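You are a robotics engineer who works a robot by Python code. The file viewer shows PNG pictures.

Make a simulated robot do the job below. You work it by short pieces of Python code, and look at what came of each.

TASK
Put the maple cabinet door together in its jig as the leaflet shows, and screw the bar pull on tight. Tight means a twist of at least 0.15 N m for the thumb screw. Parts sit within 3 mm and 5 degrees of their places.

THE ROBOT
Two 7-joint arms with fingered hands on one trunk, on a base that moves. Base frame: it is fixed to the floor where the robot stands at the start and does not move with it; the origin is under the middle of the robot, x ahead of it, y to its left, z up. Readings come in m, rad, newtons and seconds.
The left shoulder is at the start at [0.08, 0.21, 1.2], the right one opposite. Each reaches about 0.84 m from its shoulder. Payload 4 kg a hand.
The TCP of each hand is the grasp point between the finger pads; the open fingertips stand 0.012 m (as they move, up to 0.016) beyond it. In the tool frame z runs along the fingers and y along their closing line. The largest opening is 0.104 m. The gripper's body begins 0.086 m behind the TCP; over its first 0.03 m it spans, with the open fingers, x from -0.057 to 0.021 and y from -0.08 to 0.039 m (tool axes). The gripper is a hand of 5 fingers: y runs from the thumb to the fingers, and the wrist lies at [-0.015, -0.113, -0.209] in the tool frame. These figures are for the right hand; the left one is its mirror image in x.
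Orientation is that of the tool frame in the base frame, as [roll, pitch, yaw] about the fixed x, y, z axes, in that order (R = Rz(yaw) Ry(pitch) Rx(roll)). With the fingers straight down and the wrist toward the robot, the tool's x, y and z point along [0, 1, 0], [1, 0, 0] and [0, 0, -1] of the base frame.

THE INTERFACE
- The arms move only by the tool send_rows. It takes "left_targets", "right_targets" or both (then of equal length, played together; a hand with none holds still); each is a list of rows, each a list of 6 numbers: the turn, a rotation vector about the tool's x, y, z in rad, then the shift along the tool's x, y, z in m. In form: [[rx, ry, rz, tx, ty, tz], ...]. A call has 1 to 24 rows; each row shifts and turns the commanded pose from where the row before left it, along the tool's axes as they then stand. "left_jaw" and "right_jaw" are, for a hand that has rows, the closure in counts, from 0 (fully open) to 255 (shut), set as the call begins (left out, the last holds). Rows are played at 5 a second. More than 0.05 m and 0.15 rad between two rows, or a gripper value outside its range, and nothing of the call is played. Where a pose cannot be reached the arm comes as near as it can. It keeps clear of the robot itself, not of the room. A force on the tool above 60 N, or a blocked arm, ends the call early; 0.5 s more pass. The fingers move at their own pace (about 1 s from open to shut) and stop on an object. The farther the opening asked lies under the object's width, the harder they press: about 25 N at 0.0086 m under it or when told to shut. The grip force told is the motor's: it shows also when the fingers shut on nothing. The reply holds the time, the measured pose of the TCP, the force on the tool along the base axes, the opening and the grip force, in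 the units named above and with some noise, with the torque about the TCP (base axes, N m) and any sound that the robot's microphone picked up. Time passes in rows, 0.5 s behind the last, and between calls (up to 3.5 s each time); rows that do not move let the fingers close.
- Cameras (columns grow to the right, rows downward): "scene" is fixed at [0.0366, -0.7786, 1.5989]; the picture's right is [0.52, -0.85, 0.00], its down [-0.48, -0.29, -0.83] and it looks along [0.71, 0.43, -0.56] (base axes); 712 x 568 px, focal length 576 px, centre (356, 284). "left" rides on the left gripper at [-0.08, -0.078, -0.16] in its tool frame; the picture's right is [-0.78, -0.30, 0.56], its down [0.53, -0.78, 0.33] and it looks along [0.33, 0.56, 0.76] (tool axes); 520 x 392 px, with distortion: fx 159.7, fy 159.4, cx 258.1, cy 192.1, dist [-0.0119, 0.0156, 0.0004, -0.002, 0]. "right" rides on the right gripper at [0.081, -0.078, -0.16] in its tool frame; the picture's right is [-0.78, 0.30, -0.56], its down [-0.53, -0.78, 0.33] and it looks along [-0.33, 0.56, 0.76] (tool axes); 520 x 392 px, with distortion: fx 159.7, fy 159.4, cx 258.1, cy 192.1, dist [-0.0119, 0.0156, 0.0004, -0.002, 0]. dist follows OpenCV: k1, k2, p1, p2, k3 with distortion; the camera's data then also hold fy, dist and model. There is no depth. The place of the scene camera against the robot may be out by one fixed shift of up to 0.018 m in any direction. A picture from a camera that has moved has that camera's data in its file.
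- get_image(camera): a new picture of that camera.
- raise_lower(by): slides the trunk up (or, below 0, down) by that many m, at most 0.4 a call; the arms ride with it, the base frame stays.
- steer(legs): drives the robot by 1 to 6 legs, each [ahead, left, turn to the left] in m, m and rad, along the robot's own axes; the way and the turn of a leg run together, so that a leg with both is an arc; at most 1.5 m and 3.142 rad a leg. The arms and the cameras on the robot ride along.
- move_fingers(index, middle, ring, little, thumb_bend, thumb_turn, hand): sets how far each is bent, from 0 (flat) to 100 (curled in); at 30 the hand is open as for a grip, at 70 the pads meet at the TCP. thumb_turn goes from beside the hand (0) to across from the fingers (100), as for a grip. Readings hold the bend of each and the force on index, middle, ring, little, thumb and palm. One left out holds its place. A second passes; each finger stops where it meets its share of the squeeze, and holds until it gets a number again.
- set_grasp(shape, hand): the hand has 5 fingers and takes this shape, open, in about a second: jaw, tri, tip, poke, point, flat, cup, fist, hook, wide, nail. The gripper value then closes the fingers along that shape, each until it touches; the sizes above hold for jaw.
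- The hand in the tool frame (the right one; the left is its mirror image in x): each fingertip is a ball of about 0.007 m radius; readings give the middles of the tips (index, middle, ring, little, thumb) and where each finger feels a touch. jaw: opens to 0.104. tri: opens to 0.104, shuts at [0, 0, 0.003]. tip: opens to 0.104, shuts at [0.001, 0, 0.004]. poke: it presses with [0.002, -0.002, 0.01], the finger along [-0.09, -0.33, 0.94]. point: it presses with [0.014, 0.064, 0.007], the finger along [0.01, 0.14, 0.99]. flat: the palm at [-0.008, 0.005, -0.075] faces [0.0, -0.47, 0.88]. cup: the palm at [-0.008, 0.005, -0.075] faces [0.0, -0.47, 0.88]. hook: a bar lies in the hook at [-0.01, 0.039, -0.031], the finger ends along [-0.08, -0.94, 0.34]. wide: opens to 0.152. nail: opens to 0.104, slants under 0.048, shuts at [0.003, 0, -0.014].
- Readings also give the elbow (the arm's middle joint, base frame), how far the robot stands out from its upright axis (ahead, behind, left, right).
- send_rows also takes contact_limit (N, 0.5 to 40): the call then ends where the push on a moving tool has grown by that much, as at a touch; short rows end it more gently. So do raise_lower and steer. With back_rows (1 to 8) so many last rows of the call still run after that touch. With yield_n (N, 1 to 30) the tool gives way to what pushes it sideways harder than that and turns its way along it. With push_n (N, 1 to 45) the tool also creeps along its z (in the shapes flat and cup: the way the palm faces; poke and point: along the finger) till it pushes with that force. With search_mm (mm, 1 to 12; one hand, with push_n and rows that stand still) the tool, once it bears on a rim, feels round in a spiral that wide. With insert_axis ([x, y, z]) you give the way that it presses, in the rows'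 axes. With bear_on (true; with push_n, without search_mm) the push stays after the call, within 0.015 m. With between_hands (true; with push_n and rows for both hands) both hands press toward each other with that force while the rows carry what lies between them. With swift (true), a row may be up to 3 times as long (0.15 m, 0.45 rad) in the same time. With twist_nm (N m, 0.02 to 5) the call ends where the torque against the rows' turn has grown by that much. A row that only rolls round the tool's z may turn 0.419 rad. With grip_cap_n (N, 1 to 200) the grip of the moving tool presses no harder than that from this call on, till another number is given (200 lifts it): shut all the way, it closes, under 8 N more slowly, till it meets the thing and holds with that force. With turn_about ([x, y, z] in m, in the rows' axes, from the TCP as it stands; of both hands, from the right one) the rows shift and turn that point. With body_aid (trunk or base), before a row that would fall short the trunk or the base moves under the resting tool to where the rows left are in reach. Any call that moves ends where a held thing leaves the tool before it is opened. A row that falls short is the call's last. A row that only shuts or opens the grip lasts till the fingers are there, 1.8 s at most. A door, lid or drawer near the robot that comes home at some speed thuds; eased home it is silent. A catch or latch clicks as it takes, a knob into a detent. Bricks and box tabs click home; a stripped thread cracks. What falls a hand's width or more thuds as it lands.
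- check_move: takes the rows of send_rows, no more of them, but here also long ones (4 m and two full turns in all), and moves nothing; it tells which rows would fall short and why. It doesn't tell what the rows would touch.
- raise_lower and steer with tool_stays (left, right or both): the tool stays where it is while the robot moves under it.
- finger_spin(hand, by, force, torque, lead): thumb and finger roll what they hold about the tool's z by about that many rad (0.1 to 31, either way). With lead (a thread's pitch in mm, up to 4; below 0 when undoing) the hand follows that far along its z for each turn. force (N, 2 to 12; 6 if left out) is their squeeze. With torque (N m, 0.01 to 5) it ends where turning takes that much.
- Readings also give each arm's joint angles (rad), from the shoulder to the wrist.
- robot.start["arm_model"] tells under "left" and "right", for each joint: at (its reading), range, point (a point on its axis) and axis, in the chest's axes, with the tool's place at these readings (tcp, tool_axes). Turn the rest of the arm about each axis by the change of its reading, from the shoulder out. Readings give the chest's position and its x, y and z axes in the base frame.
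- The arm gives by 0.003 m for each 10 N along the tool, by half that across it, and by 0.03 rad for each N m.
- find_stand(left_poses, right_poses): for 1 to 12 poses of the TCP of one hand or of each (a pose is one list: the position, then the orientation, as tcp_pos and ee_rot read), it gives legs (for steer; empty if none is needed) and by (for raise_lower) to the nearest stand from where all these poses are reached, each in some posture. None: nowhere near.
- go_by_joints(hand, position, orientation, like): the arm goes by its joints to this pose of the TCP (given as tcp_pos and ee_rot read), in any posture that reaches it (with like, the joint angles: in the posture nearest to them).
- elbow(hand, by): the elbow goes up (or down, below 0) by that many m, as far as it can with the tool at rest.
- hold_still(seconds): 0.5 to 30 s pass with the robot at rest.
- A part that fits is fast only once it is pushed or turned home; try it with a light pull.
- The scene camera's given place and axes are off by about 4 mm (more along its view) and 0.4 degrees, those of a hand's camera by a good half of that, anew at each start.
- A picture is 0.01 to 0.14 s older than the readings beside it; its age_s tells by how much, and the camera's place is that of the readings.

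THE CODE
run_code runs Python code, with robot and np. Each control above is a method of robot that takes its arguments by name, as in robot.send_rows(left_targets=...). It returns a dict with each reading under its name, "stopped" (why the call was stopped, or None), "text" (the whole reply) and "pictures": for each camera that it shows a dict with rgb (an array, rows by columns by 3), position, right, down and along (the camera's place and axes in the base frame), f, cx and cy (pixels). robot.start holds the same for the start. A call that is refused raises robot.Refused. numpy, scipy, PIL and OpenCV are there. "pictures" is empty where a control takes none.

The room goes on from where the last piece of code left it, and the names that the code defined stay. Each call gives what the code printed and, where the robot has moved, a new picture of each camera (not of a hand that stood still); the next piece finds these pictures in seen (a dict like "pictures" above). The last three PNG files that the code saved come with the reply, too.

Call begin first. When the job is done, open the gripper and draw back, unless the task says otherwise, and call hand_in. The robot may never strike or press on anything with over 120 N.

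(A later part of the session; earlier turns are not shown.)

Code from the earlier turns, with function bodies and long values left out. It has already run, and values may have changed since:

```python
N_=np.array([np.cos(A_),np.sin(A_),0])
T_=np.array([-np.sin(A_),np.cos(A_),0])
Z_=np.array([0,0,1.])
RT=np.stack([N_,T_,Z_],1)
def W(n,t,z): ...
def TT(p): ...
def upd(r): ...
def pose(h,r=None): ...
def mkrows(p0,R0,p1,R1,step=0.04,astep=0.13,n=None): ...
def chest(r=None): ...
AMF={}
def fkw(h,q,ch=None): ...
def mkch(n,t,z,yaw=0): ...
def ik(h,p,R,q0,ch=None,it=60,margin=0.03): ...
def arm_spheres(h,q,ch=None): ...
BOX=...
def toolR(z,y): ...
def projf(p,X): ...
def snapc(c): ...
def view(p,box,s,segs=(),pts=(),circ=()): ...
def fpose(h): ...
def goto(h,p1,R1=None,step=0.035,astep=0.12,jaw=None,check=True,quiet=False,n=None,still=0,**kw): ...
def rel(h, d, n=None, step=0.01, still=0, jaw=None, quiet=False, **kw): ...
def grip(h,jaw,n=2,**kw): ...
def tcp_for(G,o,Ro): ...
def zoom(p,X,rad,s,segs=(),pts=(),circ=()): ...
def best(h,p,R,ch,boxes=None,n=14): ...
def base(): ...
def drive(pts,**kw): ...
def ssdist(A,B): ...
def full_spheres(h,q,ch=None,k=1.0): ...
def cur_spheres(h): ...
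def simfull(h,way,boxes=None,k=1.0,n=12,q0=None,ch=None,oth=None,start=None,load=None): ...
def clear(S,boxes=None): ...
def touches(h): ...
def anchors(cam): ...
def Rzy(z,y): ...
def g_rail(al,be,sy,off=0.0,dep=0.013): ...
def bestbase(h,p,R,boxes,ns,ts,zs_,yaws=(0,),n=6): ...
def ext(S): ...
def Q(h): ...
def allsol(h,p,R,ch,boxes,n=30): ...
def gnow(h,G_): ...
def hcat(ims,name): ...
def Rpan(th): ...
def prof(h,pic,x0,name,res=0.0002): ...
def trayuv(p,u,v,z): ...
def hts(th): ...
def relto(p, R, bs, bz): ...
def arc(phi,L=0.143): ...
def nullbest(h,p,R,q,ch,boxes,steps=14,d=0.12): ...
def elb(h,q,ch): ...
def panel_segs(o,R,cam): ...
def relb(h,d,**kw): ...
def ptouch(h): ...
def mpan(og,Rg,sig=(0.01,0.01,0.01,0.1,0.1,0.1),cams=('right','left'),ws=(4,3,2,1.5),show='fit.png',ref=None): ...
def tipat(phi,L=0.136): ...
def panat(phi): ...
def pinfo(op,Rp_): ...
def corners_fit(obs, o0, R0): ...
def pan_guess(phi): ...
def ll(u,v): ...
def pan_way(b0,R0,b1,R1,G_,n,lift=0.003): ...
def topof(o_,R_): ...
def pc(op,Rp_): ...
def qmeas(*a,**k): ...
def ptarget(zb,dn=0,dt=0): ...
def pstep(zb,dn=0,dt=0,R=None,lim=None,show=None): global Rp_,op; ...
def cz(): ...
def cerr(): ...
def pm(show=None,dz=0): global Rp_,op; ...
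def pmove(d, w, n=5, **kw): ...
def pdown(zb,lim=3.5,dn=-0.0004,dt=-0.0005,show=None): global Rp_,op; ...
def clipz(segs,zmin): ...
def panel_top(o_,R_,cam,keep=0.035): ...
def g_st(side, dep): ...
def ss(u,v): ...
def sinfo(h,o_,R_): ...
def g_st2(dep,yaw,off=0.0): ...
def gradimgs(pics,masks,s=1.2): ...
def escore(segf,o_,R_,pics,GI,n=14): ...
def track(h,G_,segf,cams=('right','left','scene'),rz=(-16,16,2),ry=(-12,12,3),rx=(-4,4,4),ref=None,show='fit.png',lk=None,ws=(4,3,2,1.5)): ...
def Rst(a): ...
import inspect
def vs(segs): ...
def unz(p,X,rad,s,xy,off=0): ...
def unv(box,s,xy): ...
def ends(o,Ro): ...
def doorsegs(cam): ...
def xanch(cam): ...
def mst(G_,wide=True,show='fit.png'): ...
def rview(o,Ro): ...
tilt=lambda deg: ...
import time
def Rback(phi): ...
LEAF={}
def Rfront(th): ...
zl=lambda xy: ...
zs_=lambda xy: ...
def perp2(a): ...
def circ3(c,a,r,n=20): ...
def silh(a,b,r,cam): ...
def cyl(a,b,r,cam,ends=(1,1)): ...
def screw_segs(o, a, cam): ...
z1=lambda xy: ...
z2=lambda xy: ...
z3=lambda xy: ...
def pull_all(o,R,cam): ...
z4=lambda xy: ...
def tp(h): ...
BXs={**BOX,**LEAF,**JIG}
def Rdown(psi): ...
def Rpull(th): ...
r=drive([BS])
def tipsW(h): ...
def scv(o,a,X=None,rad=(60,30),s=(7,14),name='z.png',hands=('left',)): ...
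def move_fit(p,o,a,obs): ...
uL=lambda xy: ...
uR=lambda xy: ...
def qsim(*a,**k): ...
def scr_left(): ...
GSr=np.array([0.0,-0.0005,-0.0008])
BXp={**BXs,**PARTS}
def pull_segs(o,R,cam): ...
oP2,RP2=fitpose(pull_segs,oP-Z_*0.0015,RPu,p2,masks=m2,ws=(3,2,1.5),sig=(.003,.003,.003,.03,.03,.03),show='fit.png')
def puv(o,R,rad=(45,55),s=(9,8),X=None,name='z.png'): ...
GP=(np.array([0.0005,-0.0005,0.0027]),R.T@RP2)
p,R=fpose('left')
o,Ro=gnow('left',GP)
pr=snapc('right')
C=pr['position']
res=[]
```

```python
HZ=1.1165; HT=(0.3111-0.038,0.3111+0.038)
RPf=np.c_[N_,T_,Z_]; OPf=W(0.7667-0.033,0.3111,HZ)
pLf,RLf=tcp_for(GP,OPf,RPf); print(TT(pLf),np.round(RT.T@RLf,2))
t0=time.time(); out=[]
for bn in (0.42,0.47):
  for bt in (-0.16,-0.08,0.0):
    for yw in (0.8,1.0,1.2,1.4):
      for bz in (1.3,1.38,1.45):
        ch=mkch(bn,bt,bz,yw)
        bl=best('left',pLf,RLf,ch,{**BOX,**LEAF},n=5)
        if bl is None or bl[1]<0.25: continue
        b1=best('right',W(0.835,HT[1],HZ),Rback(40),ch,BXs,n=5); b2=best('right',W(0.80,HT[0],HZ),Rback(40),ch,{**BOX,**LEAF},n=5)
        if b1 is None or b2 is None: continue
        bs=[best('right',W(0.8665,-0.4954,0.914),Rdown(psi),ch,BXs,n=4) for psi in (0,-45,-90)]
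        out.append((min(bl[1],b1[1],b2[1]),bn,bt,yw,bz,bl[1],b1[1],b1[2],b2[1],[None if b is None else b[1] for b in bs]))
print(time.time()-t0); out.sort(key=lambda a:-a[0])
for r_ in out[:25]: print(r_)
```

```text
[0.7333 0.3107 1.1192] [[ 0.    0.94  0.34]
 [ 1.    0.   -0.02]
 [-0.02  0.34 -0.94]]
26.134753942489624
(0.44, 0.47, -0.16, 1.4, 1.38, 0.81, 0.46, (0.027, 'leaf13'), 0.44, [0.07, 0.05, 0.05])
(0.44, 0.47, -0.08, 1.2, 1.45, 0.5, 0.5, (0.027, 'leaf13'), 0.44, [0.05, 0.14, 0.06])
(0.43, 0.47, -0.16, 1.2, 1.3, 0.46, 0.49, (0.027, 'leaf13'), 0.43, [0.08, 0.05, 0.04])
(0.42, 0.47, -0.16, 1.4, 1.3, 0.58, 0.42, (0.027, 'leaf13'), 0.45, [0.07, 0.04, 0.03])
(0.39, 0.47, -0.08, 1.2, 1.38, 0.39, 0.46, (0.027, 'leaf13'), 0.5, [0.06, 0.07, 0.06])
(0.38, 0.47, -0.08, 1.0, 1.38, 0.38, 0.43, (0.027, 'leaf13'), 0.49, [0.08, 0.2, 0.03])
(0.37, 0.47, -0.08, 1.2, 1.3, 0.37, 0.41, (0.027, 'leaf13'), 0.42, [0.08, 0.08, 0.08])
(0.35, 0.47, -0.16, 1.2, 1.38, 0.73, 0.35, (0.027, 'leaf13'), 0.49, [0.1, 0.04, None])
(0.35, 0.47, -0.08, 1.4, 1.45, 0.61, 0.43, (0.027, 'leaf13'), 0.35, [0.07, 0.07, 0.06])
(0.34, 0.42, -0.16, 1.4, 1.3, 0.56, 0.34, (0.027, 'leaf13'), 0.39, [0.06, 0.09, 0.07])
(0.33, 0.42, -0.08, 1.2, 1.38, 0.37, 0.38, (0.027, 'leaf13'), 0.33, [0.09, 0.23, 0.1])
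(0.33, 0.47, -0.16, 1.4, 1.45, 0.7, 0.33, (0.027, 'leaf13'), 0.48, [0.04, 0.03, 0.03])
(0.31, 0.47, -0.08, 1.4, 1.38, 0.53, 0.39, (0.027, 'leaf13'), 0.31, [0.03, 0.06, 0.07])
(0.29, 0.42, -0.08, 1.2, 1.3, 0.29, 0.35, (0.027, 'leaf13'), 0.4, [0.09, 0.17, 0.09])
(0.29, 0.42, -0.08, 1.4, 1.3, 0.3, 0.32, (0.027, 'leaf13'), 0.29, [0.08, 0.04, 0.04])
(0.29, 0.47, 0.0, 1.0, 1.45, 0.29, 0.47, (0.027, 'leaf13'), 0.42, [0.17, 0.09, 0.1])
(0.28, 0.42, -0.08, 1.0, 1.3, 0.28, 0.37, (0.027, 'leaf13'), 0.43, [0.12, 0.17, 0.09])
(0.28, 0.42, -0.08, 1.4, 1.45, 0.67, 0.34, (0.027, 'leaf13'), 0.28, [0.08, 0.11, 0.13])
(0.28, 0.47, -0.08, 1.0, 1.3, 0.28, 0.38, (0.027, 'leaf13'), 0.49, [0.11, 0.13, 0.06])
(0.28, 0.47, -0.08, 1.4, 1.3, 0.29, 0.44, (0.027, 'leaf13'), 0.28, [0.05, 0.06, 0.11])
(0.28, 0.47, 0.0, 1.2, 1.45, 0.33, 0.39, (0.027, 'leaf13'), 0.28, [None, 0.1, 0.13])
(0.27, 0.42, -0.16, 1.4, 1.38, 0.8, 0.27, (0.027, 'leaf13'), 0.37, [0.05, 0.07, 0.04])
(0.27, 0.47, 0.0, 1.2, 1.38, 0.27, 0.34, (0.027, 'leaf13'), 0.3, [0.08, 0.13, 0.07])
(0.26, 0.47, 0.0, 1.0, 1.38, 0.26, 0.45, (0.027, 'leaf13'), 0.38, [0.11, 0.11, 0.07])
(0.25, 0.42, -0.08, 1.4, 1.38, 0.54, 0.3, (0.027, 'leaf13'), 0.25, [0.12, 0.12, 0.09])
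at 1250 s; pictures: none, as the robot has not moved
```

```python
for st in ((0.47,-0.16,1.4,1.38),(0.47,-0.12,1.2,1.40),(0.47,-0.10,1.1,1.42)):
    ch=mkch(st[0],st[1],st[3],st[2])
    bl=best('left',pLf,RLf,ch,{**BOX,**LEAF},n=10)
    print(st,'left',bl[1],np.round(bl[0],2),bl[3])
    for phi in (30,40,50):
        r_=[best('right',W(n_,t_,HZ),Rback(phi),ch,{**BOX,**LEAF},n=8) for n_,t_ in ((0.835,HT[1]),(0.80,HT[1]),(0.835,HT[0]),(0.80,HT[0]))]
        print('  phi',phi,[None if b is None else (b[1],b[2]) for b in r_], None if r_[0] is None else np.round(r_[0][0],2))
    for psi in (45,0,-45,-90,-135,180,135,90):
        b=best('right',W(0.8665,-0.4954,0.914),Rdown(psi),ch,BXs,n=10)
        print('   psi',psi,None if b is None else (b[1],np.round(b[0],2),b[3]))
```

```text
(0.47, -0.16, 1.4, 1.38) left 0.81 [ 0.12  1.35 -1.63  1.15  2.01 -0.55 -0.72] [0.27 0.25 1.32]
  phi 30 [(0.49, (0.019, 'leaf13')), (0.56, (0.05, 'leaf12')), (0.43, (0.019, 'leaf13')), (0.49, (0.05, 'leaf12'))] [ 0.87  0.92 -0.83  0.67  1.9  -1.51  0.3 ]
  phi 40 [(0.46, (0.027, 'leaf13')), (0.56, (0.058, 'leaf13')), (0.39, (0.027, 'leaf13')), (0.44, (0.058, 'leaf13'))] [ 0.86  0.95 -0.83  0.67  1.82 -1.55  0.48]
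  phi 50 [(0.48, (0.036, 'leaf13')), (0.43, (0.064, 'wshelf')), (0.49, (0.036, 'leaf13')), (0.51, (0.065, 'leaf13'))] [ 0.92  1.18 -1.49  0.65  2.38 -1.42  0.54]
   psi 45 (0.31, array([-0.05, -0.84,  2.15,  0.74, -1.83,  1.57,  1.21]), array([ 0.64, -0.33,  1.17]))
   psi 0 (0.54, array([ 0.32, -0.61,  1.99,  1.2 , -2.  ,  1.2 ,  1.96]), array([ 0.59, -0.26,  1.13]))
   psi -45 (0.78, array([ 0.58, -0.37,  1.79,  1.51,  0.5 , -0.96, -0.24]), array([ 0.6 , -0.18,  1.1 ]))
   psi -90 (0.53, array([ 1.33,  0.31,  1.35,  1.54, -0.51, -0.99,  0.34]), array([ 0.77, -0.09,  1.09]))
   psi -135 (0.31, array([ 1.56,  0.52,  1.1 ,  1.28, -1.07, -1.31,  1.27]), array([ 0.83, -0.12,  1.12]))
   psi 180 (0.21, array([-1.33, -0.94, -1.73,  0.84,  1.53,  1.49, -1.17]), array([ 0.92, -0.2 ,  1.2 ]))
   psi 135 (0.07, array([-0.5 , -1.08,  1.67,  0.38, -1.88,  1.8 , -0.03]), array([ 0.75, -0.37,  1.24]))
   psi 90 (0.15, array([-0.42, -1.  ,  2.34,  0.31, -2.15,  1.81,  0.47]), array([ 0.73, -0.36,  1.21]))
(0.47, -0.12, 1.2, 1.4) left 0.55 [ 0.36  1.56 -2.01  1.49  2.11 -0.16 -0.53] [0.28 0.33 1.41]
  phi 30 [(0.52, (0.019, 'leaf13')), (0.61, (0.05, 'leaf12')), (0.47, (0.019, 'leaf13')), (0.53, (0.05, 'leaf12'))] [ 0.65  0.93 -0.91  0.59  1.99 -1.48  0.22]
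  phi 40 [(0.5, (0.027, 'leaf13')), (0.58, (0.058, 'leaf13')), (0.43, (0.027, 'leaf13')), (0.49, (0.058, 'leaf13'))] [ 0.64  0.96 -0.92  0.6   1.91 -1.51  0.41]
  phi 50 [(0.44, (0.036, 'leaf13')), (0.53, (0.065, 'leaf13')), (0.41, (0.036, 'leaf13')), (0.46, (0.065, 'leaf13'))] [ 0.68  1.16 -1.53  0.58  2.42 -1.42  0.49]
   psi 45 (0.34, array([-0.26, -0.81,  2.19,  0.7 , -1.88,  1.55,  1.16]), array([ 0.65, -0.33,  1.19]))
   psi 0 (0.57, array([ 0.13, -0.59,  1.98,  1.16, -2.  ,  1.16,  1.91]), array([ 0.6 , -0.25,  1.15]))
   psi -45 (0.64, array([ 0.35, -0.25,  1.93,  1.47,  0.46, -0.95, -0.38]), array([ 0.63, -0.16,  1.11]))
   psi -90 (0.78, array([ 1.08,  0.27,  1.39,  1.5 , -0.49, -0.94,  0.39]), array([ 0.76, -0.09,  1.11]))
   psi -135 (0.54, array([ 1.33,  0.51,  1.16,  1.24, -1.09, -1.25,  1.3 ]), array([ 0.83, -0.12,  1.14]))
   psi 180 (0.36, array([-1.47, -0.79, -2.04,  0.8 ,  1.83,  1.58, -1.12]), array([ 0.88, -0.2 ,  1.18]))
   psi 135 (0.11, array([-0.73, -1.04,  1.73,  0.32, -1.94,  1.77, -0.06]), array([ 0.76, -0.37,  1.25]))
   psi 90 (0.15, array([-0.64, -1.  ,  2.26,  0.24,  1.07, -1.75, -2.71]), array([ 0.74, -0.36,  1.23]))
(0.47, -0.1, 1.1, 1.42) left 0.47 [ 0.23  0.44 -0.65  1.62 -2.28  1.15  2.53] [0.33 0.18 1.14]
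  phi 30 [(0.44, (0.019, 'leaf13')), (0.63, (0.05, 'leaf12')), (0.5, (0.019, 'leaf13')), (0.58, (0.05, 'leaf12'))] [ 0.52  0.95 -0.97  0.48  2.06 -1.48  0.14]
  phi 40 [(0.46, (0.027, 'leaf13')), (0.59, (0.058, 'leaf13')), (0.47, (0.027, 'leaf13')), (0.53, (0.058, 'leaf13'))] [ 0.55  1.07 -1.41  0.5   2.39 -1.41  0.27]
  phi 50 [(0.44, (0.036, 'leaf13')), (0.55, (0.065, 'leaf13')), (0.49, (0.036, 'leaf13')), (0.48, (0.065, 'leaf13'))] [ 0.49  1.02 -1.01  0.48  1.93 -1.54  0.49]
   psi 45 (0.31, array([-0.37, -0.84,  2.03,  0.62, -1.73,  1.46,  1.12]), array([ 0.65, -0.34,  1.21]))
   psi 0 (0.41, array([-0.05, -0.51,  2.15,  1.1 , -2.09,  1.18,  1.83]), array([ 0.62, -0.24,  1.15]))
   psi -45 (0.56, array([ 0.2 , -0.21,  2.01,  1.41,  0.45, -0.9 , -0.44]), array([ 0.64, -0.16,  1.13]))
   psi -90 (0.85, array([ 1.02,  0.2 ,  1.3 ,  1.44, -0.49, -0.91,  0.49]), array([ 0.74, -0.1 ,  1.13]))
   psi -135 (0.71, array([ 1.16,  0.66,  1.48,  1.18,  1.81,  1.05, -1.85]), array([ 0.87, -0.12,  1.18]))
   psi 180 (0.34, array([-1.53, -0.78, -2.09,  0.73,  1.86,  1.56, -1.06]), array([ 0.88, -0.21,  1.2 ]))
   psi 135 (0.13, array([-1.1 , -1.01, -1.96,  0.16,  1.85,  1.7 , -0.29]), array([ 0.85, -0.32,  1.26]))
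   psi 90 (0.03, array([-0.88, -1.04, -1.88,  0.06,  2.12,  1.68,  0.3 ]), array([ 0.81, -0.35,  1.26]))
at 1250 s; pictures: none, as the robot has not moved
```

```python
BW=(0.47,-0.12,1.2); CZ=1.40; b0=base(); cz0=chest()[0][2]
chW=mkch(BW[0],BW[1],CZ,BW[2])
pLc,RLc=pLf-N_*0.09+Z_*0.05,RLf
pl_,Rl_=relto(pLc,RLc,BW,CZ); print('left now-frame',TT(pl_))
qRc=np.array([0.65,0.35,-0.8,1.65,1.5,-1.15,-0.9]); pr_,Rr_=fkw('right',qRc)[:2]; print('right now',TT(pr_),np.round(RT.T@Rr_,2).T, 'final',TT(fkw('right',qRc,chW)[0]))
pl0,Rl0=pose('left'); pr0,Rr0=pose('right')
qL1,rows=simfull('left',[(pl0+Z_*0.07,Rl0),(W(0.95,-0.33,1.06),Rl_)],BXp)
qR,rows=simfull('right',[(pr0+Z_*0.07-N_*0.06,Rr0),(pr_,Rr_)],BXp,oth=full_spheres('left',qL1))
qL,rows=simfull('left',[(pl_,Rl_)],BXp,oth=full_spheres('right',qR),q0=qL1,start=(W(0.95,-0.33,1.06),Rl_))
for st in [(b0[0],b0[1],b0[2]),(0.44,-0.25,b0[2]),(0.44,-0.25,0),(0.44,-0.25,0.4),(0.44,-0.25,0.8),(0.44,-0.25,1.2),(0.455,-0.18,1.2),BW]:
    ch=mkch(st[0],st[1],CZ,st[2]); print(np.round(st,2),clear(arm_spheres('left',qL,ch),BXp),clear(arm_spheres('right',qR,ch),BXp),TT(fkw('left',qL,ch)[0]).round(2),TT(fkw('right',qR,ch)[0]).round(2))
```

```text
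left now-frame [ 0.866  -0.5223  1.0722]
right now [ 0.8658 -0.5058  1.0611] [[-0.78  0.58  0.24]
 [ 0.56  0.48  0.67]
 [ 0.28  0.65 -0.7 ]] final [0.6258 0.3129 1.1595]
  sim [ 0.41  0.91 -0.74  1.02  1.38 -1.14 -1.01] clear (0.042, 'pull') other 0.008 err 0.0001 jm 0.86
  sim [ 0.91  0.72 -0.73  1.52  1.45 -1.61 -1.  ] clear (0.08, 'brR2') other 0.026 err 0.0000 jm 0.40
  sim [ 0.33  0.25 -0.47  1.7   0.74 -0.7  -1.32] clear (0.059, 'screws') other 0.172 err 0.0002 jm 0.86
  sim [ 0.35  0.28 -0.41  1.65  1.4  -1.26 -0.91] clear (0.08, 'roomdoor') other 0.081 err 0.0000 jm 0.75
  sim [ 0.54  0.66 -0.9   1.77  1.14 -1.28 -0.52] clear (0.121, 'wshelf') other -0.023 err 0.0000 jm 0.43
[ 0.42 -0.38 -0.29] (0.063, 'wshelf') (0.083, 'roomdoor') [ 0.87 -0.52  1.17] [ 0.87 -0.5   1.16]
[ 0.44 -0.25 -0.29] (0.049, 'wshelf') (0.173, 'wshelf') [ 0.88 -0.39  1.17] [ 0.88 -0.37  1.16]
[ 0.44 -0.25  0.  ] (0.061, 'door') (0.149, 'wshelf') [ 0.9  -0.25  1.17] [ 0.9  -0.24  1.16]
[ 0.44 -0.25  0.4 ] (0.111, 'door') (0.125, 'wshelf') [ 0.87 -0.07  1.17] [ 0.86 -0.06  1.16]
[ 0.44 -0.25  0.8 ] (0.078, 'door') (0.072, 'door') [0.77 0.08 1.17] [0.75 0.09 1.16]
[ 0.44 -0.25  1.2 ] (0.172, 'door') (0.043, 'door') [0.61 0.18 1.17] [0.6  0.18 1.16]
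[ 0.46 -0.18  1.2 ] (0.16, 'door') (0.029, 'door') [0.63 0.25 1.17] [0.61 0.25 1.16]
[ 0.47 -0.12  1.2 ] (0.147, 'door') (0.004, 'door') [0.64 0.31 1.17] [0.63 0.31 1.16]
at 1250 s; pictures: none, as the robot has not moved
```

```python
M1=(0.44,-0.20,b0[2])
wayL=[(pl0+Z_*0.05+T_*0.03,Rl0),(W(0.92,-0.42,1.06),Rl_)]
qL1,rows=simfull('left',wayL,BXp)
wayR=[(pr0+Z_*0.07-N_*0.10,Rr0)]
qR1,rows=simfull('right',wayR,BXp,oth=full_spheres('left',qL1))
for f in (0,0.33,0.66,1):
    ch=mkch(b0[0]+f*(M1[0]-b0[0]),b0[1]+f*(M1[1]-b0[1]),cz0,b0[2]); print(clear(arm_spheres('left',qL1,ch),BXp),clear(arm_spheres('right',qR1,ch),BXp))
RRc=toolR([0.35,0.55,-0.75],[0.45,0.6,0.65]); pRc=W(0.87,-0.05,1.16)
print(best('right',pRc,RRc,chW,BXp,n=10))
```

```text
sim [ 0.47  0.86 -0.74  1.02  1.39 -1.16 -1.09] clear (0.043, 'pull') other 0.016 err 0.0000 jm 0.84
  sim [ 0.76  0.66 -0.81  1.65  1.33 -1.45 -0.82] clear (0.098, 'wall') other 0.037 err 0.0002 jm 0.56
  sim [ 0.39  0.11 -0.46  1.84  0.77 -0.76 -1.4 ] clear (0.06, 'screws') other 0.082 err 0.0002 jm 0.73
(0.125, 'wshelf') (0.102, 'roomdoor')
(0.124, 'wshelf') (0.124, 'table')
(0.065, 'rrail') (0.12, 'table')
(0.008, 'rrail') (0.117, 'table')
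None
at 1250 s; pictures: none, as the robot has not moved
```

```python
path=[(b0[0],b0[1],b0[2]),(0.42,-0.34,b0[2]),(0.42,-0.34,0),(0.42,-0.34,0.3),(0.42,-0.34,0.6),(0.42,-0.34,0.9),(0.42,-0.34,1.2),(0.435,-0.27,1.2),(0.45,-0.2,1.2),BW]
chs=[mkch(s[0],s[1],1.38,s[2]) for s in path]+[chW]
print([clear(arm_spheres('left',qL,c),BXp) for c in chs])
rng=np.random.default_rng(0); q0=Q('right'); oth=full_spheres('left',qL); C=[]; m=AMF['right']
for i in range(2500):
    q=np.clip(np.array([0.6,0.2,-0.6,1.8,1.1,-0.8,-1.2])+rng.normal(0,0.35,7),m['lo']+.35,m['hi']-.35)
    S=full_spheres('right',q)
    d=ssdist(S,oth)
    if d<0.07: continue
    c=min(clear(arm_spheres('right',q,chs[j]),BXp)[0] for j in (0,10))
    if c<0.07: continue
    c=min(clear(arm_spheres('right',q,c_),BXp)[0] for c_ in chs)
    if c<0.07: continue
    C.append((np.linalg.norm(q-q0)-3*min(c,0.12),c,d,q))
C.sort(key=lambda a:a[0]); print(len(C))
for c in C[:5]: print(round(c[1],3),round(c[2],3),np.round(c[3],2),TT(fkw('right',c[3])[0]).round(2),TT(fkw('right',c[3],chW)[0]).round(2))
```

```text
[(0.075, 'wshelf'), (0.078, 'wshelf'), (0.102, 'wshelf'), (0.152, 'door'), (0.144, 'door'), (0.098, 'door'), (0.181, 'door'), (0.167, 'door'), (0.154, 'door'), (0.136, 'door'), (0.147, 'door')]
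60
0.092 0.085 [ 0.21 -0.04 -0.83  1.6   0.97 -0.72 -1.62] [ 0.81 -0.34  0.9 ] [0.46 0.27 1.  ]
0.098 0.091 [ 0.11 -0.26 -0.94  1.5   1.04 -0.75 -1.35] [ 0.63 -0.22  0.85] [0.33 0.1  0.95]
0.104 0.098 [-0.02 -0.27 -0.54  1.71  1.18 -0.68 -1.26] [ 0.74 -0.32  0.92] [0.43 0.21 1.02]
0.107 0.078 [ 0.15 -0.26 -0.68  1.59  1.36 -0.82 -1.13] [ 0.72 -0.29  0.92] [0.4  0.18 1.02]
0.073 0.072 [ 0.14  0.22 -0.43  2.1   1.04 -0.36 -1.18] [ 0.9  -0.53  1.3 ] [0.65 0.34 1.39]
at 1250 s; pictures: none, as the robot has not moved
```

```python
CZ1=1.38
def chk(qL,qR,sts,cz):
    for s in sts:
        c=mkch(s[0],s[1],cz,s[2]); print('  ',np.round(s,2),clear(arm_spheres('left',qL,c),BXp),clear(arm_spheres('right',qR,c),BXp),TT(fkw('left',qL,c)[0]).round(2),TT(fkw('right',qR,c)[0]).round(2))
chk(qL1,qR1,[(b0[0],b0[1],b0[2]),(0.42,-0.36,b0[2]),(0.42,-0.36,0),(0.42,-0.36,0.3),(0.42,-0.36,0.6)],CZ1)
RRc=toolR([-0.4,0.6,-0.68],[0.2,0.78,0.58]); pRc=W(0.91,0.10,1.17)
b=best('right',pRc,RRc,chW,BXp,n=14); print(b)
for r_ in allsol('right',pRc,RRc,chW,BXp,n=20)[:6]: print(r_)
```

```text
[ 0.42 -0.38 -0.29] (0.052, 'wshelf') (0.102, 'roomdoor') [ 0.92 -0.42  1.14] [ 0.93 -0.63  1.12]
   [ 0.42 -0.36 -0.29] (0.054, 'wshelf') (0.123, 'roomdoor') [ 0.92 -0.4   1.14] [ 0.92 -0.61  1.12]
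   [ 0.42 -0.36  0.  ] (0.092, 'wshelf') (0.153, 'roomdoor') [ 0.91 -0.25  1.14] [ 0.97 -0.45  1.12]
   [ 0.42 -0.36  0.3 ] (0.116, 'door') (0.154, 'table') [ 0.85 -0.11  1.14] [ 0.98 -0.28  1.12]
   [ 0.42 -0.36  0.6 ] (0.08, 'door') (0.154, 'table') [0.76 0.01 1.14] [ 0.93 -0.12  1.12]
(array([ 1.6848,  0.1822, -0.5732,  1.8288, -1.6156,  1.7272,  2.4276]), 0.18, (0.098, 'wshelf'), array([ 0.72, -0.15,  1.1 ]))
(0.18, (0.098, 'wshelf'), array([ 1.68,  0.18, -0.57,  1.83, -1.62,  1.73,  2.43]))
(0.1, (0.098, 'wshelf'), array([ 1.77,  0.19, -0.67,  1.83, -1.6 ,  1.71,  2.43]))
(0.08, (0.098, 'wshelf'), array([ 0.56,  0.2 ,  0.7 ,  1.83, -1.78,  1.93,  2.4 ]))
(0.08, (0.098, 'wshelf'), array([-0.91, -1.07,  1.3 ,  1.83,  2.41, -0.87, -1.07]))
(0.08, (0.098, 'wshelf'), array([-0.91, -1.07,  1.3 ,  1.83, -0.73,  0.87,  2.07]))
(0.07, (0.098, 'wshelf'), array([ 1.8 ,  0.2 , -0.71,  1.83,  1.55, -1.7 , -0.71]))
at 1250 s; pictures: none, as the robot has not moved
```

```python
RB=Rback(42); pB=W(0.835,HT[1],HZ)
qB=ik('right',pB,RB,np.array([0.64,0.96,-0.92,0.6,1.91,-1.51,0.41]),chW)[0]; print(np.round(qB,2))
qLf=ik('left',pLf,RLf,np.array([0.2,1.2,-1.4,1.4,1.9,-0.5,-0.7]),chW)[0]; print(np.round(qLf,2))
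farL=arm_spheres('left',qLf,chW)
way=[(W(0.86,0.2,1.14),toolR([-0.8,0.3,-0.5],[0,0.85,-0.1])),(W(0.92,0.08,1.12),toolR([-0.3,0.3,-0.9],[0.3,0.9,0.2])),(W(0.98,-0.12,1.05),toolR([0,0,-1],[0.9,0.4,0])),(W(0.93,-0.35,1.0),Rdown(-40)),(W(0.8665,-0.4954,0.96),Rdown(-85))]
q,rows=simfull('right',way,BXp,q0=qB,ch=chW,oth=farL,start=(pB,RB))
```

```text
[ 0.64  0.97 -0.93  0.6   1.9  -1.52  0.44]
[ 0.44  1.33 -1.76  1.49  1.61 -0.39 -0.28]
  sim [ 1.52  0.46 -1.03  1.61  1.54 -1.43 -0.05] clear (0.034, 'door') other 0.087 err 0.0000 jm 0.35
  sim [ 1.87  0.24 -0.88  1.97  1.12 -1.72 -0.5 ] clear (0.046, 'door') other 0.144 err 0.0002 jm 0.00
  sim [ 1.87 -0.14 -0.35  2.17  0.38 -1.54 -0.67] clear (0.06, 'wshelf') other 0.257 err 0.0002 jm 0.00
  sim [ 1.87 -0.15  0.18  2.    0.11 -1.21 -0.14] clear (0.104, 'batt') other 0.236 err 0.0001 jm 0.00
  sim [ 1.87  0.1   0.42  1.64 -0.3  -1.14  0.43] clear (0.029, 'screws') other 0.252 err 0.0000 jm 0.00
at 1250 s; pictures: none, as the robot has not moved
```

```python
path2=[(0.42,-0.36,0.6),(0.42,-0.36,0.9),(0.42,-0.36,1.2),(0.435,-0.28,1.2),(0.45,-0.2,1.2),BW]
chs=[mkch(s[0],s[1],CZ,s[2]) for s in path2]
rng=np.random.default_rng(1); oth=full_spheres('left',qL); C=[]; qm=np.array([1.1,0.7,-0.9,1.3,1.6,-1.2,0.0])
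for i in range(2500):
    q=np.clip(qm+rng.normal(0,0.22,7),m['lo']+.4,m['hi']-.4)
    c=clear(arm_spheres('right',q,chs[-1]),BXp)[0]
    if c<0.07: continue
    c=min(clear(arm_spheres('right',q,c_),BXp)[0] for c_ in chs)
    if c<0.07 or ssdist(full_spheres('right',q),oth)<0.08: continue
    C.append((np.linalg.norm(q-qm),c,q))
C.sort(key=lambda a:a[0]); print(len(C))
for c in C[:5]:
    p_,R_=fkw('right',c[2],chW)[:2]; print(round(c[1],3),np.round(c[2],2),TT(p_).round(2),np.round(RT.T@R_,2).T[1:].tolist())
print([clear(arm_spheres('left',qL,c),BXp) for c in chs])
```

```text
25
0.07 [ 1.12  0.55 -0.9   1.43  1.41 -1.15  0.06] [0.87 0.3  1.12] [[0.41, 0.91, 0.04], [-0.75, 0.36, -0.55]]
0.074 [ 1.    0.46 -0.81  1.3   1.58 -0.97  0.04] [0.86 0.34 1.12] [[0.53, 0.85, 0.02], [-0.81, 0.51, -0.29]]
0.073 [ 1.17  0.56 -0.91  1.38  1.39 -1.41 -0.18] [0.86 0.24 1.08] [[0.16, 0.99, -0.01], [-0.74, 0.11, -0.67]]
0.08 [ 1.22  0.53 -1.04  1.39  1.7  -0.96 -0.12] [0.88 0.32 1.14] [[0.48, 0.86, 0.18], [-0.77, 0.51, -0.39]]
0.071 [ 0.91  0.69 -1.    1.1   1.55 -0.93  0.01] [0.87 0.36 1.06] [[0.42, 0.91, -0.05], [-0.77, 0.33, -0.55]]
[(0.172, 'door'), (0.123, 'door'), (0.191, 'door'), (0.177, 'door'), (0.164, 'door'), (0.147, 'door')]
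at 1250 s; pictures: none, as the robot has not moved
```

```python
qRw=C[0][2]
for p_,R_ in wayL: goto('left',p_,R_,step=0.012,astep=0.06,quiet=True)
for p_,R_ in wayR: goto('right',p_,R_,step=0.015,quiet=True)
r=upd(robot.raise_lower(by=CZ1-chest()[0][2])); print(r['stopped'],chest()[0][2])
print(clear(cur_spheres('left'),BXp),clear(cur_spheres('right'),BXp),np.round(Q('left'),2),np.round(Q('right'),2))
chk(Q('left'),Q('right'),[(0.42,-0.36,b0[2]),(0.42,-0.36,0),(0.42,-0.36,0.3),(0.42,-0.36,0.55)],CZ1)
```

```text
Traceback (most recent call last):
  File "code281", line 2, in <module>
    for p_,R_ in wayL: goto('left',p_,R_,step=0.012,astep=0.06,quiet=True)
                       ~~~~^^^^^^^^^^^^^^^^^^^^^^^^^^^^^^^^^^^^^^^^^^^^^^^
TypeError: chk() missing 1 required positional argument: 'cz'
at 1250 s; pictures: none, as the robot has not moved
```

```python
chk2=chk
import dis,gc,types
olds=[f for f in gc.get_objects() if isinstance(f,types.FunctionType) and f.__name__=='chk']
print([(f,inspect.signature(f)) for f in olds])
dis.dis(goto)
```

```text
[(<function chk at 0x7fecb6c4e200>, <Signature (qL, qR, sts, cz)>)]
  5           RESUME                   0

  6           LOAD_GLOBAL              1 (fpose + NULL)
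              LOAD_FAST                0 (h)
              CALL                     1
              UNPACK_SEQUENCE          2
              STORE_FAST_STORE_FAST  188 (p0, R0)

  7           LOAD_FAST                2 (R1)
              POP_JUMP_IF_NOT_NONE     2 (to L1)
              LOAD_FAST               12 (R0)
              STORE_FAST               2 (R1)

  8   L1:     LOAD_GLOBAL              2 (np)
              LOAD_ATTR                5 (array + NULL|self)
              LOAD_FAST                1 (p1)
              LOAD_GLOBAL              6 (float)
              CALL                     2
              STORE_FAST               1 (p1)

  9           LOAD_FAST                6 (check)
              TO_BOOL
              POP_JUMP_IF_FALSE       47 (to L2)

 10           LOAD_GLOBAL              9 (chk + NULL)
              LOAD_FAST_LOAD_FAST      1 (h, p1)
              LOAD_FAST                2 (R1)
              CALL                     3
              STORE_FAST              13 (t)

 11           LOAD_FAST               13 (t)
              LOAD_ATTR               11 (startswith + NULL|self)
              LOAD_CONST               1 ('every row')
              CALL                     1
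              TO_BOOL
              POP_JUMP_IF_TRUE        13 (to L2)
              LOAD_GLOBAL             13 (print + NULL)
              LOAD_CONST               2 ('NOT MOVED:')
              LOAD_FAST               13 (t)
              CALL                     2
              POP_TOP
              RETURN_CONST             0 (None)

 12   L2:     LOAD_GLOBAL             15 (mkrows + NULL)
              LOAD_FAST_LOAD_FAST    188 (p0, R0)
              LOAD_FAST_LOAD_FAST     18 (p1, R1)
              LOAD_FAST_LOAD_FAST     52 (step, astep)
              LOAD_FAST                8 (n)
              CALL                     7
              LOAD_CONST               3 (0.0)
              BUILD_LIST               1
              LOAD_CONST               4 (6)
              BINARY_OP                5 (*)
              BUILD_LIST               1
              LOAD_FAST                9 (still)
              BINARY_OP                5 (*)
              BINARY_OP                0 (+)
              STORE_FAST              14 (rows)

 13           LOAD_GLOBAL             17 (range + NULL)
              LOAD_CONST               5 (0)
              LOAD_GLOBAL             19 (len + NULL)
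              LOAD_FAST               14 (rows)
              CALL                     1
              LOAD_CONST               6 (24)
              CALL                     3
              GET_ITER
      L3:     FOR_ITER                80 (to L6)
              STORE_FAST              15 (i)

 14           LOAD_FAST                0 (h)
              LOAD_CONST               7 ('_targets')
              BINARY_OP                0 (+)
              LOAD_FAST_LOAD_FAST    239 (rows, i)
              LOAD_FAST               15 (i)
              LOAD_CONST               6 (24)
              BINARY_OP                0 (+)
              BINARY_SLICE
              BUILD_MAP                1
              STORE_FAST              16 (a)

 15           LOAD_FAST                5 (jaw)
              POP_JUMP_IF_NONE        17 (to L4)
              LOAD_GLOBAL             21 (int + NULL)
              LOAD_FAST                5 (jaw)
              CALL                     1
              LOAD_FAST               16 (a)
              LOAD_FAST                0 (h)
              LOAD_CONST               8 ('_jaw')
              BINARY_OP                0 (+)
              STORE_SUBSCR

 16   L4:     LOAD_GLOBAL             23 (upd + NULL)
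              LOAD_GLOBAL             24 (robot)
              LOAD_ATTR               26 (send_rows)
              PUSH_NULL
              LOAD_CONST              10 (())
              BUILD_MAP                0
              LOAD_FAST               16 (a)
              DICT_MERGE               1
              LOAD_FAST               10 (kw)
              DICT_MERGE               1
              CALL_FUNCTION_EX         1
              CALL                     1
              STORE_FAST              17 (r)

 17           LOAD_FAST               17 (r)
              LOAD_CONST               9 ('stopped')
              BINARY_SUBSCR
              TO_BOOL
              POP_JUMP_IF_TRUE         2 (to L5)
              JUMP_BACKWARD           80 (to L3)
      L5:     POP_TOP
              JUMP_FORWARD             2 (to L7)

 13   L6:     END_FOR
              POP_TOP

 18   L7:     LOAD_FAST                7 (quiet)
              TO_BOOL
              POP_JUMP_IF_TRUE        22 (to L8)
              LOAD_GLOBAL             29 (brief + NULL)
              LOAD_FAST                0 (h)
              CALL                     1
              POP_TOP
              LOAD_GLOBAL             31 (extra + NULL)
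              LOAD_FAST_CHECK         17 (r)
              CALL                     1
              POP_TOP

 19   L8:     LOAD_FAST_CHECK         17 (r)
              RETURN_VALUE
at 1250 s; pictures: none, as the robot has not moved
```

```python
def chk(h,p1,R1):
    p0,R0=fpose(h); rows=mkrows(p0,R0,np.array(p1,float),R1,0.035,0.12,8)
    r=robot.check_move(**{h+'_targets':rows}); return r['text']
print(chk('left',*wayL[0])[:200]); print(chk('left',W(2,0,1),Rl0)[:200])
```

```text
every row is in reach
left fingertips at the last pose, as now bent (base frame): [[0.884, -0.73, 0.997], [0.901, -0.732, 0.997], [0.921, -0.695, 1.058], [0.933, -0.694, 1.062], [0.894, -0.711, 0.992]
left hand would fall short: row 1, 2, 3, 4, 5, 6, 7, 8 (row 1: joint 4 at its end (1 is at the shoulder); short by 0.035 m and 0.0 rad; no clear posture reaches the last pose from here; with body_aid
at 1250 s; pictures: scene
```

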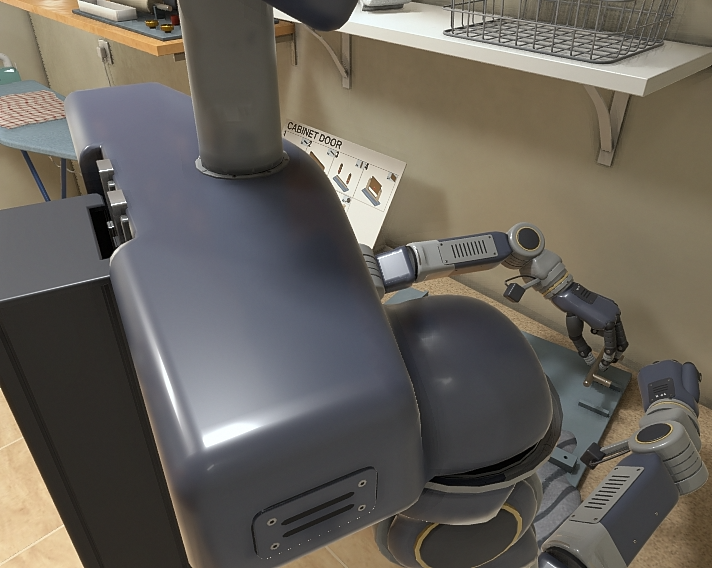

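```python
for p_,R_ in wayL: goto('left',p_,R_,step=0.012,astep=0.06,quiet=True)
for p_,R_ in wayR: goto('right',p_,R_,step=0.015,quiet=True)
r=upd(robot.raise_lower(by=CZ1-chest()[0][2])); print(r['stopped'],chest()[0][2])
print(clear(cur_spheres('left'),BXp),clear(cur_spheres('right'),BXp),np.round(Q('left'),2),np.round(Q('right'),2))
chk2(Q('left'),Q('right'),[(0.42,-0.36,b0[2]),(0.42,-0.36,0),(0.42,-0.36,0.3),(0.42,-0.36,0.55)],CZ1)
print(len(touches('left')),len(touches('right')))
```

```text
None 1.3797
(0.055, 'wshelf') (0.103, 'roomdoor') [ 0.77  0.66 -0.8   1.65  1.33 -1.45 -0.82] [ 0.41  0.11 -0.49  1.84  0.75 -0.75 -1.39]
   [ 0.42 -0.36 -0.29] (0.054, 'wshelf') (0.125, 'roomdoor') [ 0.92 -0.4   1.14] [ 0.93 -0.6   1.12]
   [ 0.42 -0.36  0.  ] (0.092, 'wshelf') (0.152, 'roomdoor') [ 0.91 -0.25  1.14] [ 0.97 -0.45  1.12]
   [ 0.42 -0.36  0.3 ] (0.115, 'door') (0.154, 'table') [ 0.85 -0.11  1.14] [ 0.97 -0.28  1.12]
   [ 0.42 -0.36  0.55] (0.085, 'door') (0.154, 'table') [ 0.78 -0.01  1.14] [ 0.94 -0.14  1.12]
3 2
at 1259 s; pictures: scene, right, left
```

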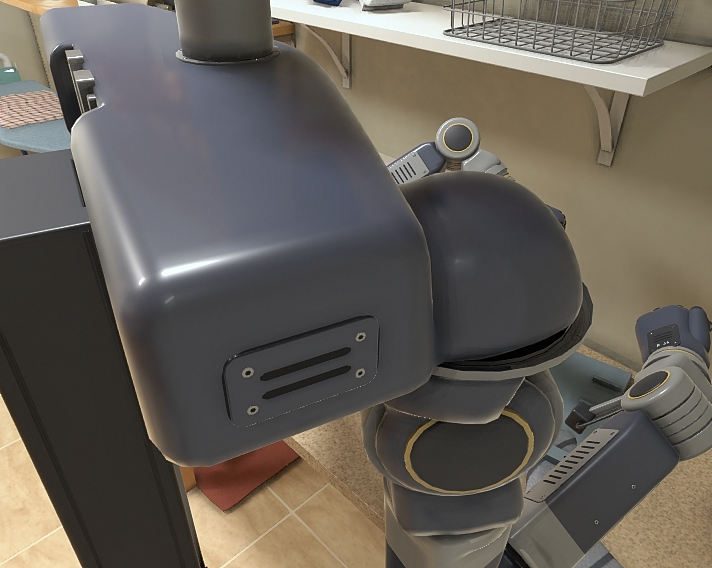

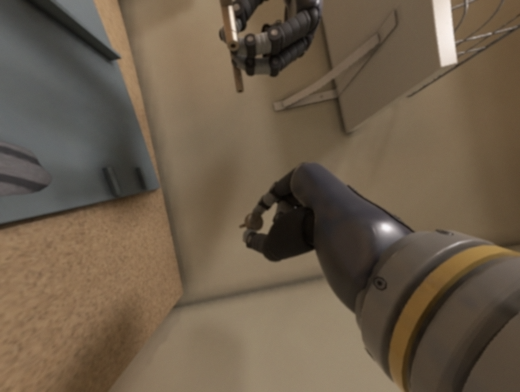

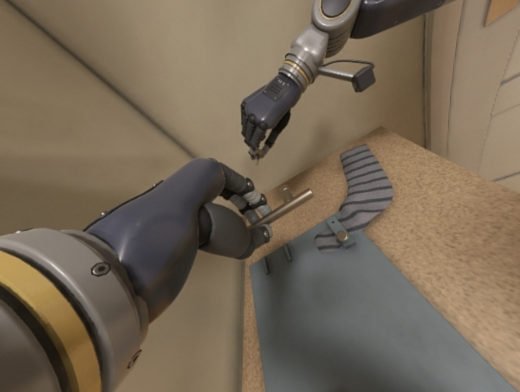

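```python
r=drive([(0.42,-0.36,0.55)])
pw,Rw=fkw('right',qRw)[:2]; pl_,Rl_=relto(pLc,RLc,BW,CZ)
print(TT(pw),TT(pl_))
qR,rows=simfull('right',[(pw,Rw)],BXp)
qL,rows=simfull('left',[(pl_,Rl_)],BXp,oth=full_spheres('right',qR))
chk2(qL,qR,path2[:-1],CZ1); chk2(qL,qR,[BW],CZ)
```

```text
base [ 0.4194 -0.3577  0.548 ] z 1.3803 None
   left [ 0.7781 -0.0103  1.1364] clear (0.236, 'wshelf') elbow [0.41 0.03 1.13]
   right [ 0.939  -0.1425  1.1173] clear (0.154, 'table') elbow [ 0.61 -0.51  1.08]
[ 0.9946 -0.2647  1.0982] [ 0.8184 -0.1205  1.1495]
  sim [ 0.63  0.41 -0.15  1.43  1.12 -1.4  -0.02] clear (0.087, 'brR4') other 0.098 err 0.0000 jm 0.61
  sim [ 0.52  0.66 -0.89  1.76  1.13 -1.28 -0.52] clear (0.09, 'door') other 0.149 err 0.0002 jm 0.58
   [ 0.42 -0.36  0.6 ] (0.161, 'door') (0.084, 'brR4') [ 0.81 -0.1   1.15] [ 0.99 -0.24  1.1 ]
   [ 0.42 -0.36  0.9 ] (0.111, 'door') (0.098, 'brR3') [ 0.71 -0.    1.15] [ 0.93 -0.08  1.1 ]
   [ 0.42 -0.36  1.2 ] (0.18, 'door') (0.105, 'door') [0.59 0.07 1.15] [0.82 0.06 1.1 ]
   [ 0.44 -0.28  1.2 ] (0.164, 'door') (0.088, 'door') [0.61 0.15 1.15] [0.84 0.14 1.1 ]
   [ 0.45 -0.2   1.2 ] (0.151, 'door') (0.099, 'door') [0.62 0.23 1.15] [0.85 0.22 1.1 ]
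   [ 0.47 -0.12  1.2 ] (0.145, 'door') (0.093, 'leaf13') [0.64 0.31 1.17] [0.87 0.3  1.12]
at 1262 s; pictures: scene, right, left
```

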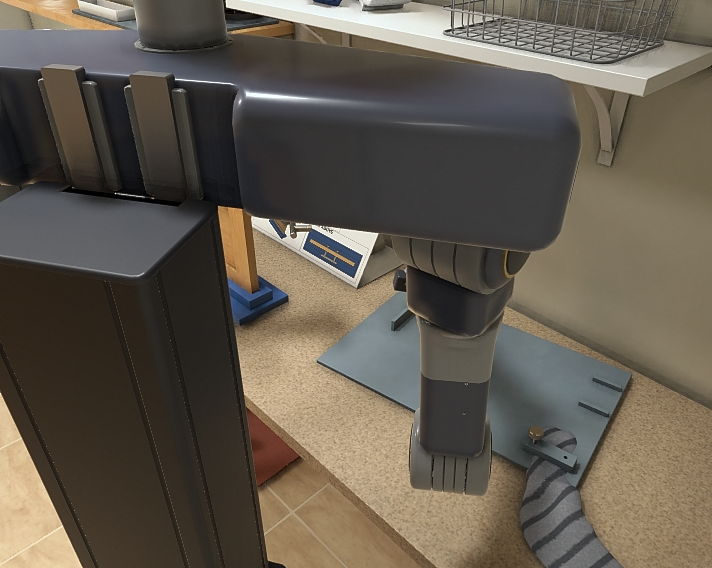

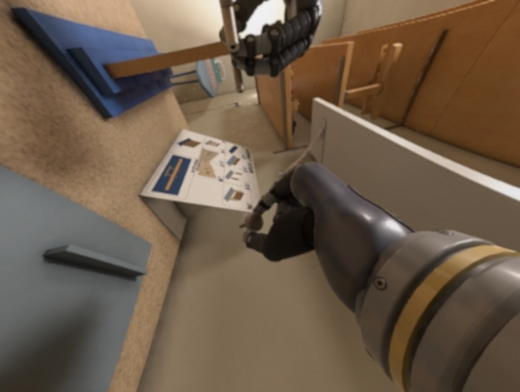

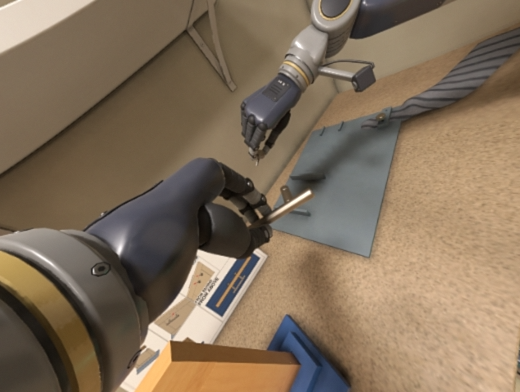

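```python
goto('right',pw,Rw,step=0.015,astep=0.08,quiet=True)
goto('left',pl_,Rl_,step=0.012,astep=0.06,quiet=True)
print(np.round(Q('left'),2),np.round(Q('right'),2),len(touches('left')),len(touches('right')))
chk2(Q('left'),Q('right'),[(0.42,-0.36,0.75),(0.42,-0.36,1.0),(0.42,-0.36,1.2),(0.47,-0.35,1.2),(0.47,-0.28,1.2),(0.47,-0.2,1.2),BW],CZ1)
```

```text
[ 0.52  0.64 -0.87  1.78  1.12 -1.3  -0.52] [ 0.61  0.4  -0.13  1.46  1.11 -1.41 -0.01] 3 2
   [ 0.42 -0.36  0.75] (0.133, 'door') (0.084, 'brR3') [ 0.76 -0.05  1.15] [ 0.96 -0.16  1.1 ]
   [ 0.42 -0.36  1.  ] (0.121, 'door') (0.112, 'wshelf') [0.67 0.03 1.15] [ 0.89 -0.03  1.1 ]
   [ 0.42 -0.36  1.2 ] (0.183, 'door') (0.104, 'door') [0.59 0.07 1.15] [0.82 0.06 1.1 ]
   [ 0.47 -0.35  1.2 ] (0.138, 'door') (0.112, 'wshelf') [0.64 0.08 1.15] [0.87 0.07 1.1 ]
   [ 0.47 -0.28  1.2 ] (0.137, 'door') (0.106, 'leaf13') [0.64 0.15 1.15] [0.87 0.14 1.1 ]
   [ 0.47 -0.2   1.2 ] (0.137, 'door') (0.089, 'leaf13') [0.64 0.23 1.15] [0.87 0.22 1.1 ]
   [ 0.47 -0.12  1.2 ] (0.137, 'door') (0.089, 'leaf13') [0.64 0.31 1.15] [0.87 0.3  1.1 ]
at 1270 s; pictures: scene, right, left
```

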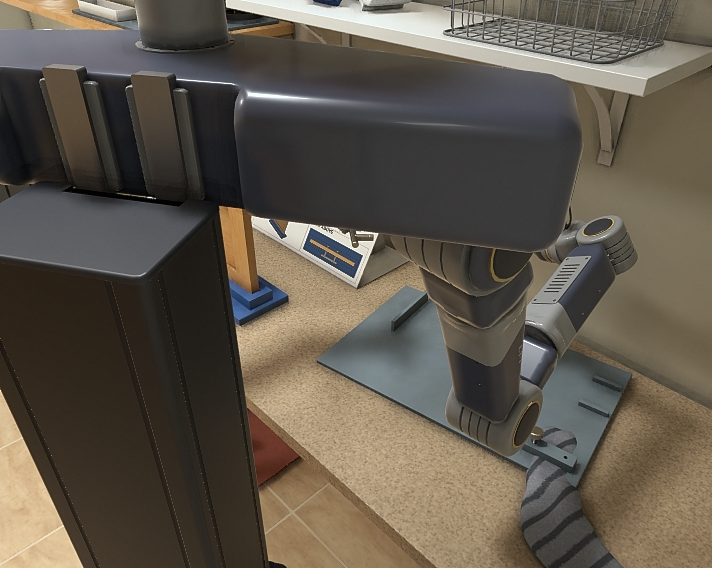

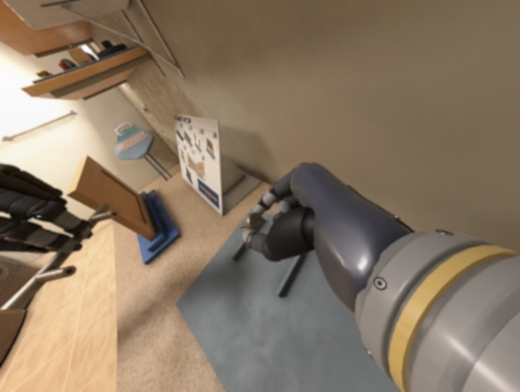

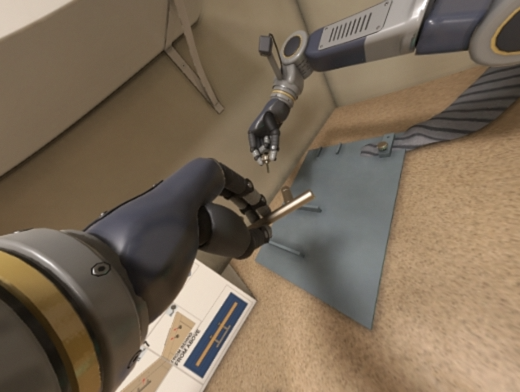

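```python
pr=snapc('right'); pl=snapc('left')
o,Ro=gnow('left',GP); p,R=fpose('right'); oS=p+R@GSr; aS=R[:,2]
a=view(pr,(0,190,130,320),7); b=view(pr,(0,190,130,320),7,segs=pull_all(o,Ro,pr['position']))
hcat([a,b],'z.png')
hcat([zoom(pr,oS+aS*0.012,22,18,segs=screw_segs(oS,aS,pr['position'])),zoom(pl,oS+aS*0.012,22,18,segs=screw_segs(oS,aS,pl['position']))],'z2.png')
```

```text
at 1270 s; pictures: z.png, z2.png
```

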